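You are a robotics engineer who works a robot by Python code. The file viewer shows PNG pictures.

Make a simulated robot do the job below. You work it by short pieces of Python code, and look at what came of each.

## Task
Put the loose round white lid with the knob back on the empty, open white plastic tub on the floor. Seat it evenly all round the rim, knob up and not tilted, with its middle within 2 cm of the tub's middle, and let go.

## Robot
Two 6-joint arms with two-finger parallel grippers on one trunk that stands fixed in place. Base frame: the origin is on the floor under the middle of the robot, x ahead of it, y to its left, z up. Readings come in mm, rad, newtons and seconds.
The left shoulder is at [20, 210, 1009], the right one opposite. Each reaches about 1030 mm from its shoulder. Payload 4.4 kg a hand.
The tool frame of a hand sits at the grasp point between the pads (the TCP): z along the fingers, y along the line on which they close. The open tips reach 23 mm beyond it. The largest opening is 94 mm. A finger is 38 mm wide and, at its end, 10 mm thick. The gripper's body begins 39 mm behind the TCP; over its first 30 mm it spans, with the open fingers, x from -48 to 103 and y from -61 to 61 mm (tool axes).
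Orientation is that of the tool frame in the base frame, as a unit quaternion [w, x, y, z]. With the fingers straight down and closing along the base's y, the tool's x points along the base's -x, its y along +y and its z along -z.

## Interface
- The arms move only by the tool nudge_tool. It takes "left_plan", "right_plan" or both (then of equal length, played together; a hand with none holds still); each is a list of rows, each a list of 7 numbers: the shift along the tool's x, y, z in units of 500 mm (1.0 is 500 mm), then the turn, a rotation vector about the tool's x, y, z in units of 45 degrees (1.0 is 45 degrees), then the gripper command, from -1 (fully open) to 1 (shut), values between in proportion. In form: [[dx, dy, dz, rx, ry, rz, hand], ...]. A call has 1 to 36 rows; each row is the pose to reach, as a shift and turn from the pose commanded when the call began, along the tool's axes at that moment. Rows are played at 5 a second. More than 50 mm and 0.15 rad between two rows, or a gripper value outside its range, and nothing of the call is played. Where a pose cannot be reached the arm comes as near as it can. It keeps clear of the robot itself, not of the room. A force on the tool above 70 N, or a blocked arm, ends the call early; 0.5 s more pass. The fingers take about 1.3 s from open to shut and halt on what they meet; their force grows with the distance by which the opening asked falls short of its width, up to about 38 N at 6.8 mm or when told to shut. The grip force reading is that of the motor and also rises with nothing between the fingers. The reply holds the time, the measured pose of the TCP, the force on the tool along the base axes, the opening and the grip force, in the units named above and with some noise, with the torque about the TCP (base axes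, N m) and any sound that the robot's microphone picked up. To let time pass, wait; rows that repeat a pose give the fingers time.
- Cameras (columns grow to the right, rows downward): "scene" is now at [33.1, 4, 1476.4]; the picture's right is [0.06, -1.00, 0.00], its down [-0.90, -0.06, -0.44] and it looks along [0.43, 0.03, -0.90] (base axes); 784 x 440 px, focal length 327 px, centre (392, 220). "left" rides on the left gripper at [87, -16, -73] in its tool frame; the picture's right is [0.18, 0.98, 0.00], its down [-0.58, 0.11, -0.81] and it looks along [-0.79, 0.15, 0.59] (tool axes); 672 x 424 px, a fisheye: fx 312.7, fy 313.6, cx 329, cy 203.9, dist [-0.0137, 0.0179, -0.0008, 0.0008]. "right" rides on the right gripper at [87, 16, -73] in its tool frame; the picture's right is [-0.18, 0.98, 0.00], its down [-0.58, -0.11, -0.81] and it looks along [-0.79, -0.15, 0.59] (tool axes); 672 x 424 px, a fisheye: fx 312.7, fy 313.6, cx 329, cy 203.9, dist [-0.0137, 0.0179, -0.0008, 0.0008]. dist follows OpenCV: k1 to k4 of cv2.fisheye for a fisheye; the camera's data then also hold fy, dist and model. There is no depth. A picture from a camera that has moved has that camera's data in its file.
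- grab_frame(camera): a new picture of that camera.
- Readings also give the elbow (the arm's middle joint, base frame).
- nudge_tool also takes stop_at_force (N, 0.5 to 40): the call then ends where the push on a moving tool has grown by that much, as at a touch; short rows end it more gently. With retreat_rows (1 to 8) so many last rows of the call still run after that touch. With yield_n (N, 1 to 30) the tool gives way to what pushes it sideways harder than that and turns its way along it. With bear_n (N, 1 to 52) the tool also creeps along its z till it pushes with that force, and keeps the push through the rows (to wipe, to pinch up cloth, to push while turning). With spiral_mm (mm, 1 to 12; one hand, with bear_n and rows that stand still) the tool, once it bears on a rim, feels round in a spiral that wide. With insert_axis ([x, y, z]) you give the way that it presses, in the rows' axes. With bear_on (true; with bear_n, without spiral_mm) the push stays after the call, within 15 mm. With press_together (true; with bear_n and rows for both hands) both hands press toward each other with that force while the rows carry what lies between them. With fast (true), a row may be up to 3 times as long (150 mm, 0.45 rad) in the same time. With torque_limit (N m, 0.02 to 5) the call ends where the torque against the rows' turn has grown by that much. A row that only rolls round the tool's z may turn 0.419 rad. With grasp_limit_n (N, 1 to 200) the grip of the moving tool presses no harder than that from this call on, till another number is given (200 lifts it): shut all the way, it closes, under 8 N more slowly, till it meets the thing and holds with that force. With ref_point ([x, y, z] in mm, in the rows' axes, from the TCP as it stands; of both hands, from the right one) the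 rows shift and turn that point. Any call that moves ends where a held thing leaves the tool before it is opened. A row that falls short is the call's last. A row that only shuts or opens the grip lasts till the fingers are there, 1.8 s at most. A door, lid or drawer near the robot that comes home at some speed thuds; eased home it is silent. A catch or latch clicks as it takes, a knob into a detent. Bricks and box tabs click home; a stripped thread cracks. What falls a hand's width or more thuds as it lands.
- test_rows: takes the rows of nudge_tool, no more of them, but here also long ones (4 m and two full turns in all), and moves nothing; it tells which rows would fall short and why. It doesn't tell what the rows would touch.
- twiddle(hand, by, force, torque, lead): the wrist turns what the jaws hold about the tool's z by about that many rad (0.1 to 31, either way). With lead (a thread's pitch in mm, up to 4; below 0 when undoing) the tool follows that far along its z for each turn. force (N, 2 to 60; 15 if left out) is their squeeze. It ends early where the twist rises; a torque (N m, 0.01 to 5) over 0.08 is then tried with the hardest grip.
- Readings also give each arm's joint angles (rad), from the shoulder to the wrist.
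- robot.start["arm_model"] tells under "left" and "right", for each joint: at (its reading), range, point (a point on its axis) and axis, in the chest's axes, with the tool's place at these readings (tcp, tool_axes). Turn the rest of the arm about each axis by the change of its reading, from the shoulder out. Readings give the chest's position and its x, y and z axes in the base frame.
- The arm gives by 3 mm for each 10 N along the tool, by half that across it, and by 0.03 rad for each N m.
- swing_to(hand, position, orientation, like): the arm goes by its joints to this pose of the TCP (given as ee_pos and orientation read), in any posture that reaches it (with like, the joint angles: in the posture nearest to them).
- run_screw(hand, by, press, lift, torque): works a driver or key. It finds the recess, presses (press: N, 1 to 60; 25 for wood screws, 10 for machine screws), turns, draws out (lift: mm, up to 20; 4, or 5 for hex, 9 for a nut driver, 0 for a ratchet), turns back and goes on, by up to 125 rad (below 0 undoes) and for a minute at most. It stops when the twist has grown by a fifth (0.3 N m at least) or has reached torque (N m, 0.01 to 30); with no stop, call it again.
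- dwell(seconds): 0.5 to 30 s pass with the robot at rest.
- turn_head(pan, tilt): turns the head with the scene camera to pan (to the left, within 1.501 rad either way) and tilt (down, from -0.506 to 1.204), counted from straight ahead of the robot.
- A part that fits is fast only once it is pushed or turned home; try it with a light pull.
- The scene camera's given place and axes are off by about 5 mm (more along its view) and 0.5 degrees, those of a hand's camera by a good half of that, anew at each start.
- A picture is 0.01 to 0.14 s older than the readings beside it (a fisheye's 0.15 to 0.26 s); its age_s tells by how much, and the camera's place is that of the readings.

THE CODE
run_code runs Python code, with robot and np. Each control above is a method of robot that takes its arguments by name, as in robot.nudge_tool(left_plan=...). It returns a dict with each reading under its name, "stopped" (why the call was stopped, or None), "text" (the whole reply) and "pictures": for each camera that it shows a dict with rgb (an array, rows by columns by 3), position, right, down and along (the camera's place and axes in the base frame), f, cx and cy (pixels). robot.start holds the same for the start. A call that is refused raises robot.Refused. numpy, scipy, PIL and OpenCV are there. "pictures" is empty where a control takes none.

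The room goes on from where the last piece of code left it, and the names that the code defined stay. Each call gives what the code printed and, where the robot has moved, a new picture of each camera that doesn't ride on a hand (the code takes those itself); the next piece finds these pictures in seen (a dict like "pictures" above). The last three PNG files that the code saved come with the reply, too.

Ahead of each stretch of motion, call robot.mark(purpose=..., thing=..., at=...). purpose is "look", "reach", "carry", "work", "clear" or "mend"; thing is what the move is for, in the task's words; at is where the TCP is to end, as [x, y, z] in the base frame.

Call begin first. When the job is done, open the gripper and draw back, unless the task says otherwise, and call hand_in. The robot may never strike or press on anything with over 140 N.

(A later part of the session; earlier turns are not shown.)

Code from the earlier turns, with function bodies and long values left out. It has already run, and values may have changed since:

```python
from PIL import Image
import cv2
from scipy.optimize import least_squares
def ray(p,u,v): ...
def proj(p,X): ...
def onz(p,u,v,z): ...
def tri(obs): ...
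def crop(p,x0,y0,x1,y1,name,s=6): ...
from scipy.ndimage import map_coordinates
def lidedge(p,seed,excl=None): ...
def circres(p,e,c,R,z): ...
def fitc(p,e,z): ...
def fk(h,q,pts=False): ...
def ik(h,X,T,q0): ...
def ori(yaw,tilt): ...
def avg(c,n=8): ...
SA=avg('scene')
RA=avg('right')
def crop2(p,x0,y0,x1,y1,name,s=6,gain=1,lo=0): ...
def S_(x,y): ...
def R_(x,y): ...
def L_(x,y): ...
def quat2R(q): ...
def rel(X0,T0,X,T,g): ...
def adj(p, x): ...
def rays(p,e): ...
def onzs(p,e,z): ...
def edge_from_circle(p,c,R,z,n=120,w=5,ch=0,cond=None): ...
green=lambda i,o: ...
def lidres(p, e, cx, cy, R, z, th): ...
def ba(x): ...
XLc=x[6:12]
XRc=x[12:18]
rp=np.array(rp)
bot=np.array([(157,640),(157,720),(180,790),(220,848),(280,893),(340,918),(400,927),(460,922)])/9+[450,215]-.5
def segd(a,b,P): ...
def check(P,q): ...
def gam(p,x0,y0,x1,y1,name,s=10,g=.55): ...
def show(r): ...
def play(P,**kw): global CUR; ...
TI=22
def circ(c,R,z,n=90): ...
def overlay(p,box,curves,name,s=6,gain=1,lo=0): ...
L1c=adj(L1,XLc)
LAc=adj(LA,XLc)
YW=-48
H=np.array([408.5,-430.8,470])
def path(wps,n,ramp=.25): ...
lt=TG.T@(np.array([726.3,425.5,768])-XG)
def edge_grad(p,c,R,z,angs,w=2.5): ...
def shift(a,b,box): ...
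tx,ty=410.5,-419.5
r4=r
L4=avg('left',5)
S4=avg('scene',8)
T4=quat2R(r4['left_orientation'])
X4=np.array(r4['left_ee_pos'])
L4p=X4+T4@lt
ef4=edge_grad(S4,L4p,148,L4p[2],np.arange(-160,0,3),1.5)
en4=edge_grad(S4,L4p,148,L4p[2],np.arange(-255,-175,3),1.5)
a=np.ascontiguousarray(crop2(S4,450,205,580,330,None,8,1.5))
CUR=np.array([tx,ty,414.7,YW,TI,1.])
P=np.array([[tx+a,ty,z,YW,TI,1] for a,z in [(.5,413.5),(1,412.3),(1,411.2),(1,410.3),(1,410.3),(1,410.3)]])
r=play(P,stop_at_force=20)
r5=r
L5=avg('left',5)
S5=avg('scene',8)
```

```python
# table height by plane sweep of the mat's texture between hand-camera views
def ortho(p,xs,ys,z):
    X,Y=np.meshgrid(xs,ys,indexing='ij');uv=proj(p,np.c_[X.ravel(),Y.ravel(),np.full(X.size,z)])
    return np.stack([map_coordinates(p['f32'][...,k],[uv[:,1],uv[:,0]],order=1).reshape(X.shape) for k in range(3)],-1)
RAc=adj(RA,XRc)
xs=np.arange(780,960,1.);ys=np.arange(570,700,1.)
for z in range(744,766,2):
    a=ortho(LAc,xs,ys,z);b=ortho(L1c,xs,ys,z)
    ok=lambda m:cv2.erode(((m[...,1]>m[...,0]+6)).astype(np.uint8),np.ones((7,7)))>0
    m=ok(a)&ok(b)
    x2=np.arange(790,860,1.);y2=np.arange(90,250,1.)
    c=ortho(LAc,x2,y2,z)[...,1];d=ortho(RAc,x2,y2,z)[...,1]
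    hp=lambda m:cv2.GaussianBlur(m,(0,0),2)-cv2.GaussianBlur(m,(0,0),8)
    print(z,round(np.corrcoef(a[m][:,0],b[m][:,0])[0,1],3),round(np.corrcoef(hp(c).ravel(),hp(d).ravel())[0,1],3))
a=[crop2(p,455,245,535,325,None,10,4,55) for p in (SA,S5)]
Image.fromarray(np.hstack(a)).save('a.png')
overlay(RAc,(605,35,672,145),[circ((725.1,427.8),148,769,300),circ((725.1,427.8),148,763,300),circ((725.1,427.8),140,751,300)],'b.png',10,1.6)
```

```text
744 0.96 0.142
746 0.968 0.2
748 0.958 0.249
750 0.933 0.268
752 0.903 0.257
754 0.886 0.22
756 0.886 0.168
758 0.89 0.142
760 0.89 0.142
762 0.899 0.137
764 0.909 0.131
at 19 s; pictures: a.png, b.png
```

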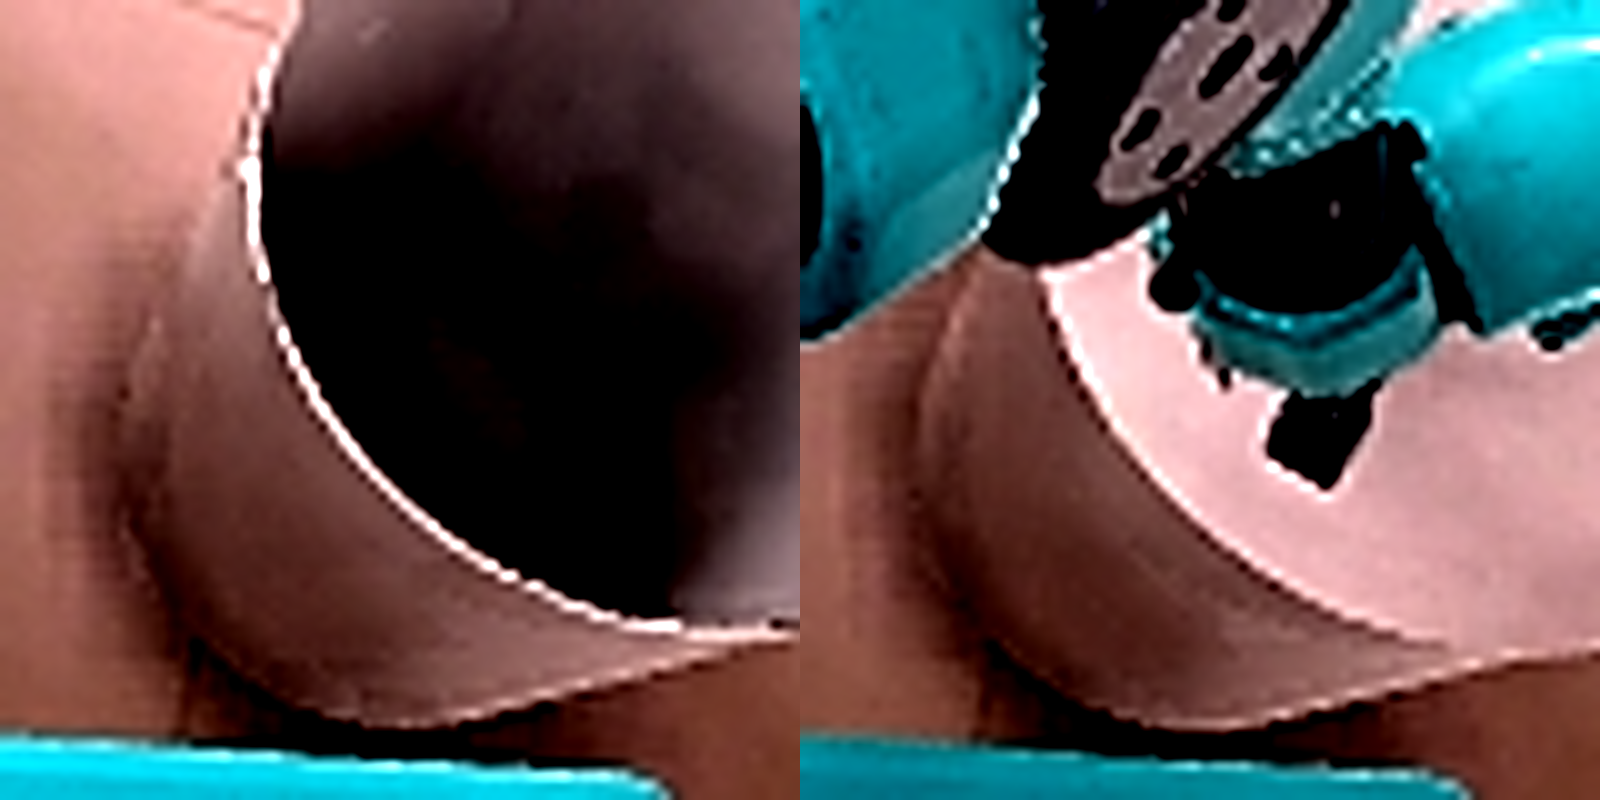

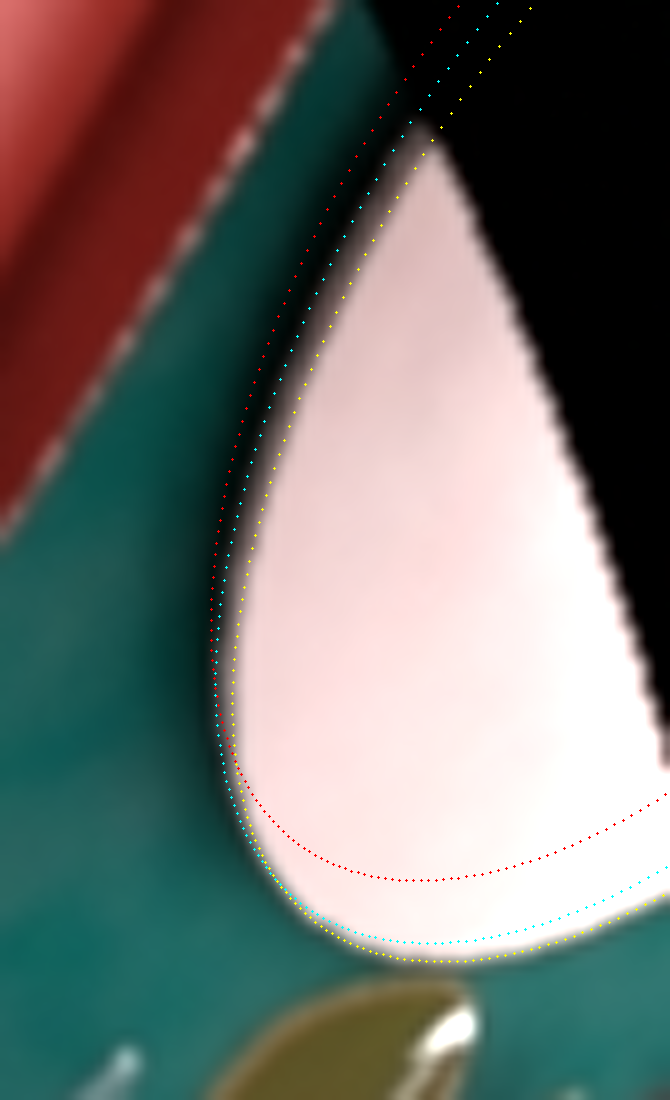

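```python
z5=ori(YW,TI)[:,2]
B0=np.array([tx+1.3,ty-1,413.5,YW,TI,-.6])
B1=np.r_[B0[:3]-55*z5,YW,TI,-.8]
Bp=path([B0,B1,[392,-330,505,-52,TI,-1],[392,-190,535,-58,TI,-1]],13)
q=check(Bp,r5['left_joint angles'])
T0=ori(CUR[3],CUR[4])
print(robot.test_rows(left_plan=[[float(v) for v in rel(CUR[:3],T0,w[:3],ori(w[3],w[4]),w[5])] for w in Bp])['text'])
print(fk('left',q,True)[2],proj(SA,fk('left',q,True)[2][3:]))
```

```text
[ 411. -420.  417.  -48.   22.   -1.] [-0.8   2.01  0.    1.09 -1.97  0.24  1.89] 0.0 hand 290 arm 274
[ 407. -419.  430.  -48.   22.   -1.] [-0.8   1.97  0.    1.15 -2.04  0.25  1.96] 0.0 hand 274 arm 273
[ 401. -412.  452.  -48.   22.   -1.] [-0.8   1.91  0.    1.24 -2.15  0.27  2.07] 0.0 hand 246 arm 274
[ 396. -396.  475.  -48.   22.   -1.] [-0.78  1.84  0.    1.36 -2.3   0.29  2.2 ] 0.0 hand 216 arm 279
[ 394. -370.  490.  -50.   22.   -1.] [-0.74  1.78  0.    1.46 -2.45  0.32  2.29] 0.0 hand 192 arm 292
[ 392. -343.  501.  -51.   22.   -1.] [-0.69  1.74  0.    1.55 -2.58  0.35  2.35] 0.0 hand 177 arm 308
[ 392. -315.  510.  -53.   22.   -1.] [-0.65  1.7   0.    1.63 -2.68  0.38  2.38] 0.0 hand 169 arm 323
[ 392. -287.  518.  -54.   22.   -1.] [-0.59  1.66  0.    1.7  -2.76  0.42  2.39] 0.0 hand 169 arm 338
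[ 392. -259.  525.  -55.   22.   -1.] [-0.54  1.63  0.    1.77 -2.83  0.45  2.38] 0.0 hand 177 arm 347
[ 392. -230.  531.  -56.   22.   -1.] [-0.49  1.6   0.    1.84 -2.86  0.48  2.35] 2.8 hand 190 arm 353
[ 392. -207.  534.  -57.   22.   -1.] [-0.45  1.58  0.    1.88 -2.86  0.51  2.3 ] 8.5 hand 203 arm 359
[ 392. -193.  535.  -58.   22.   -1.] [-0.43  1.57  0.    1.91 -2.86  0.52  2.27] 11.7 hand 211 arm 363
[ 392. -190.  535.  -58.   22.   -1.] [-0.42  1.57  0.    1.92 -2.86  0.52  2.27] 12.5 hand 213 arm 365
left hand would fall short: row 12, 13 (row 12: joint 4 at its end (1 is at the shoulder); short by 8.0 mm and 0.035 rad; another posture of the arm reaches the last pose)
[[  20.     148.4    841.3  ]
 [  19.996  209.6   1009.   ]
 [ 147.996  155.688 1028.922]
 [ 446.568   15.716 1036.886]
 [ 445.501  -26.847  918.897]
 [ 357.203 -143.002  701.824]
 [ 371.381 -162.563  636.125]] [[400.186 117.3  ]
 [419.334 159.442]
 [457.598 241.432]
 [460.306 246.076]]
at 19 s; pictures: scene
```

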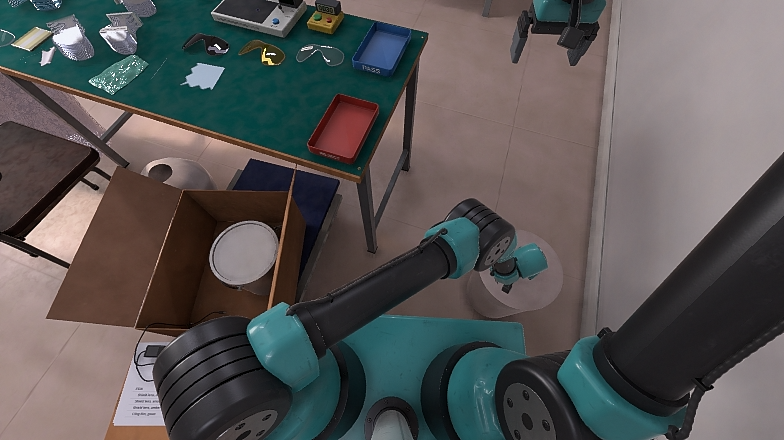

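```python
Bp=path([B0,B1,[390,-330,505,-47,TI,-1],[385,-200,530,-46,TI,-1]],13)
O=np.r_[CUR[:5],-.6]
P=np.r_[[O],Bp]
t=robot.test_rows(left_plan=[[float(v) for v in rel(CUR[:3],T0,w[:3],ori(w[3],w[4]),w[5])] for w in P])['text'];print(t)
if 'every row' in t:
    robot.mark(purpose='clear',thing='round white lid on the tub',at=[385.,-200.,530.])
    r=play(P);r6=r
    L6=avg('left',8);S6=avg('scene',8)
    crop2(L6,0,0,672,424,'a.png',2,1.3);crop2(S6,450,205,580,330,'b.png',8,1.5)
```

```text
every row is in reach
time_s: 23.8
left_ee_pos: [385.5, -200.5, 532.3]
left_orientation: [0.179, 0.385, 0.902, -0.076]
left_ft_force: [1.0, -0.7, -0.3]
left_torque: [-0.03, 0.02, -0.04]
left_width: 93.8
left_grasp_force: 0.0
left_joint angles: [-0.456, 1.592, 0.0, 1.927, -2.843, 0.614, 2.478]
left_elbow: [438.5, -0.5, 1029.0]
right_ee_pos: [587.9, -242.6, 1077.3]
right_orientation: [0.0, 0.0, 1.0, 0.001]
right_ft_force: [0.4, -0.1, 0.1]
right_torque: [0.0, -0.02, 0.0]
right_width: 94.3
right_grasp_force: 0.1
right_joint angles: [-0.209, 0.424, 0.0, 1.792, -0.4, 1.037, 0.433]
right_elbow: [245.8, -307.2, 1411.2]
left joints allow a turn about the tool's z of: [5.411, -0.524]
chest position: [0.2, -0.9, 1008.3]
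chest axes: [[1.0, 0.0, 0.0], [0.0, 1.0, 0.0], [0.0, 0.0, 1.0]]
head pan, tilt: [0.063, 1.121]
at 24 s; pictures: scene, a.png, b.png
```

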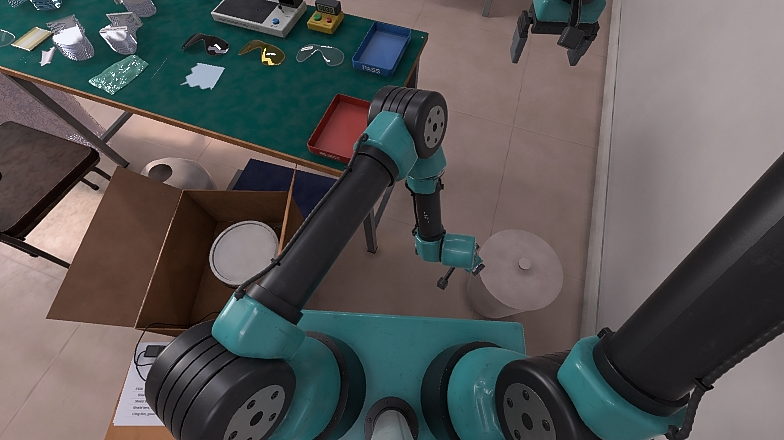

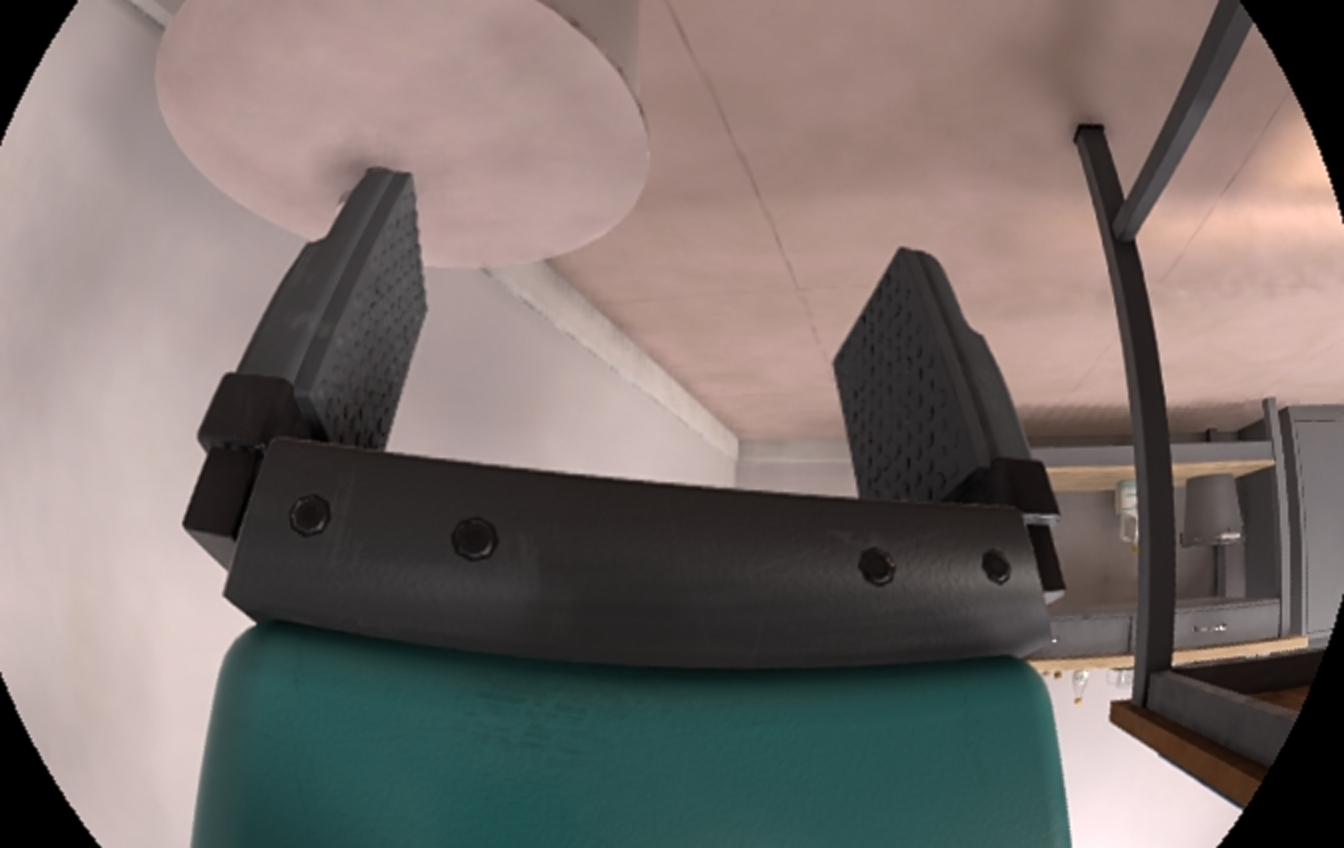

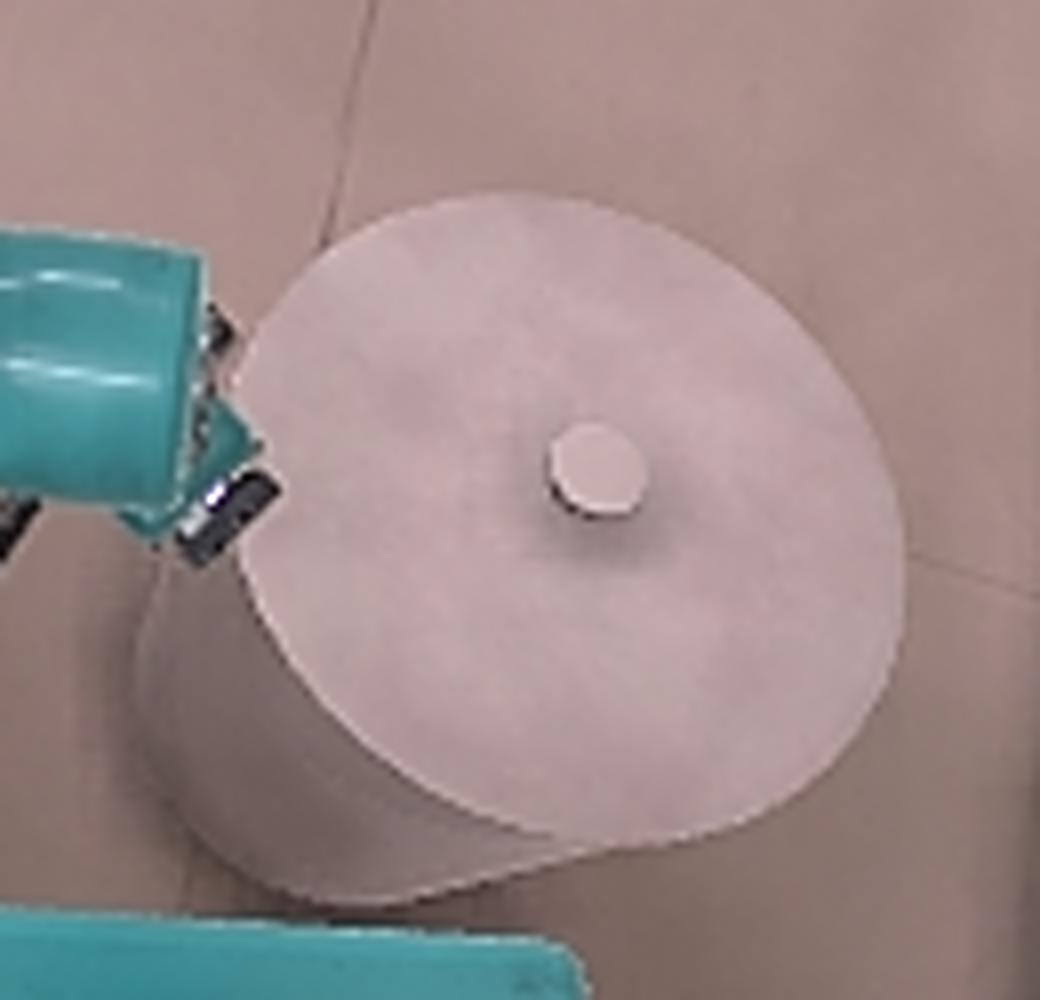

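```python
L6c=adj(L6,XLc);c=(414.8,-422.8)
overlay(L6c,(60,0,340,150),[circ(c,148,363.7,120),circ(c,148,357.7,120)],'a.png',5,1.5)
crop2(L6,245,0,345,100,'b.png',9,2.2,40)
e6=edge_grad(S6,(414,-424.5),148,363,np.r_[np.arange(-160,55,3),np.arange(-250,-175,3)],1.5)
print('scene lid',fitc(S6,e6,361),'rim',fitc(S6,rp,358))
angs=[a for a in np.arange(-180,180,3) if (lambda uv:uv[1]>6 and not(148<uv[0]<218))(proj(L6c,[c[0]+148*np.cos(np.radians(a)),c[1]+148*np.sin(np.radians(a)),363.7])[0])]
el=edge_grad(L6c,c,148,363.7,angs,3)
def f(x):
    n=np.array([x[3],x[4],1]);d=rays(L6c,el);o=L6c['position'];P=o+d*(((x[:3]-o)@n)/(d@n))[:,None]
    return np.linalg.norm(P-x[:3],axis=1)-148
rr=least_squares(f,[*c,363,0,0],loss='soft_l1');print(rr.x[:3],np.degrees(rr.x[3:]),rr.fun.std())
```

```text
scene lid (array([ 415.5, -425. ,  148.5]), np.float64(0.96)) rim (array([ 416.9, -426. ,  141.9]), np.float64(1.27))
[ 413.729 -425.42   361.581] [-0.051 -0.024] 0.5310522434377187
at 24 s; pictures: a.png, b.png
```

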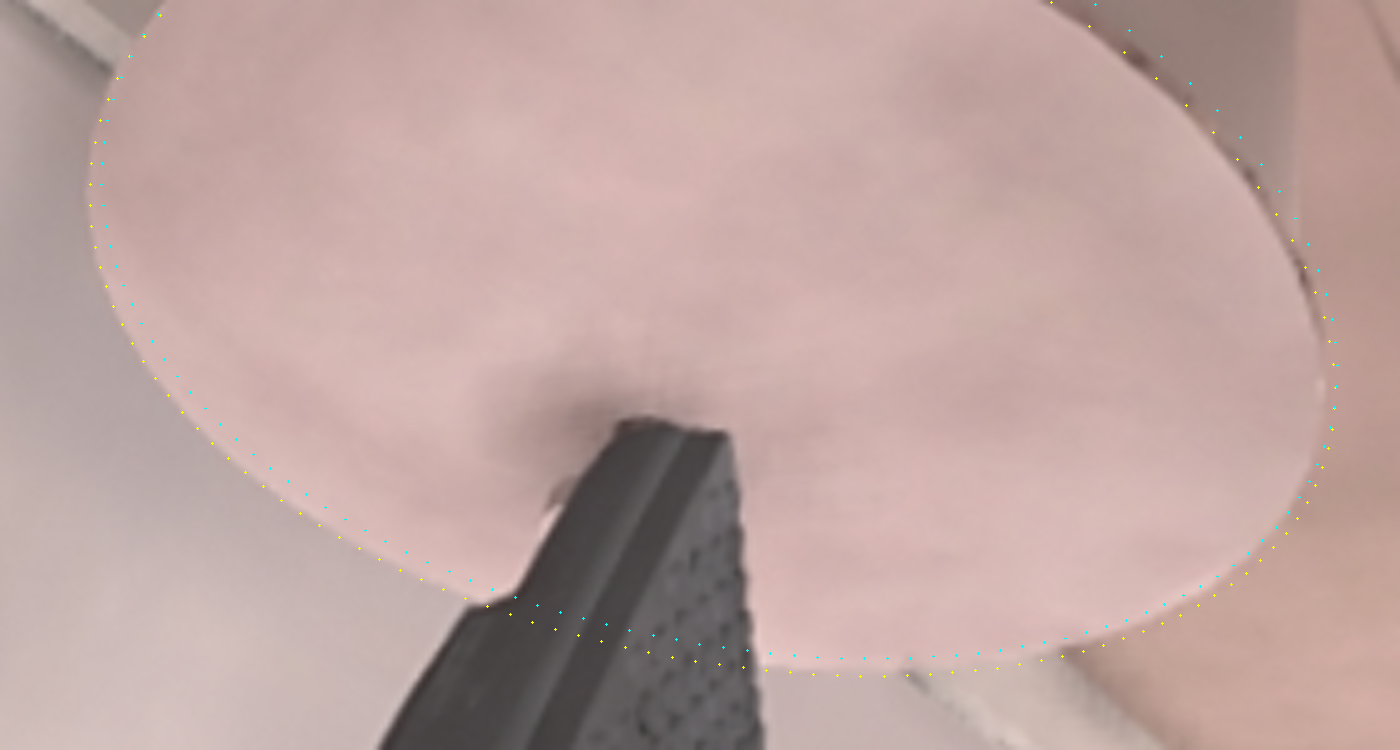

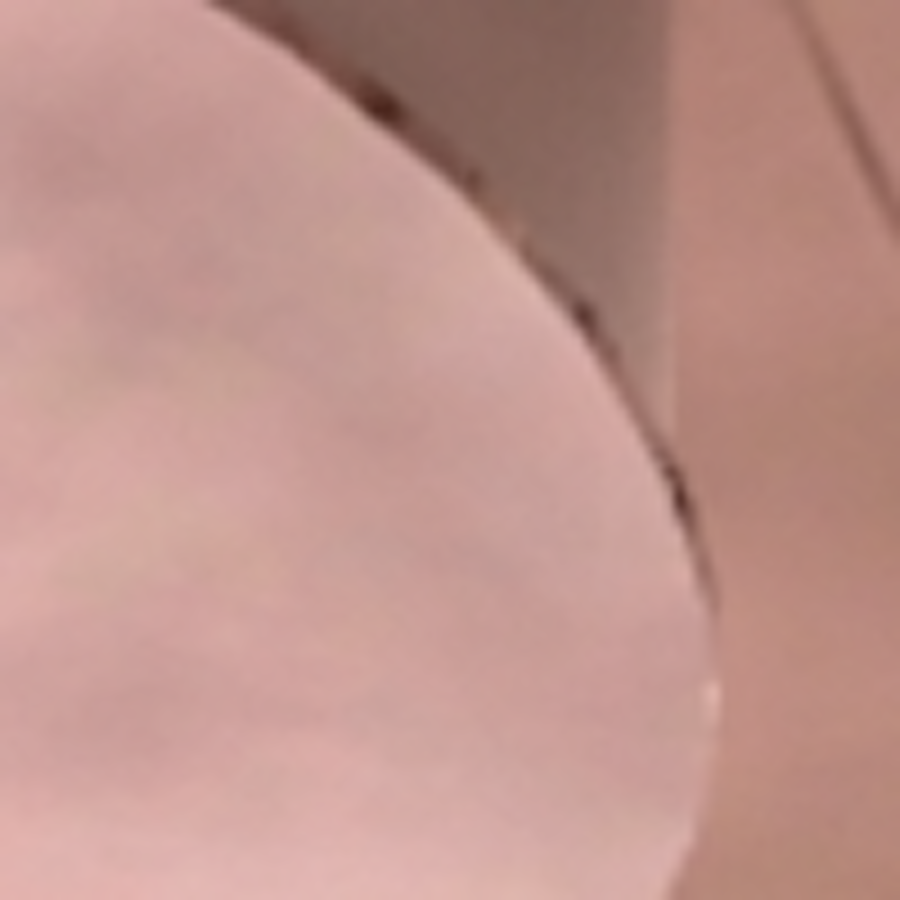

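Request:
hand_in()

```text
Handed in.
```

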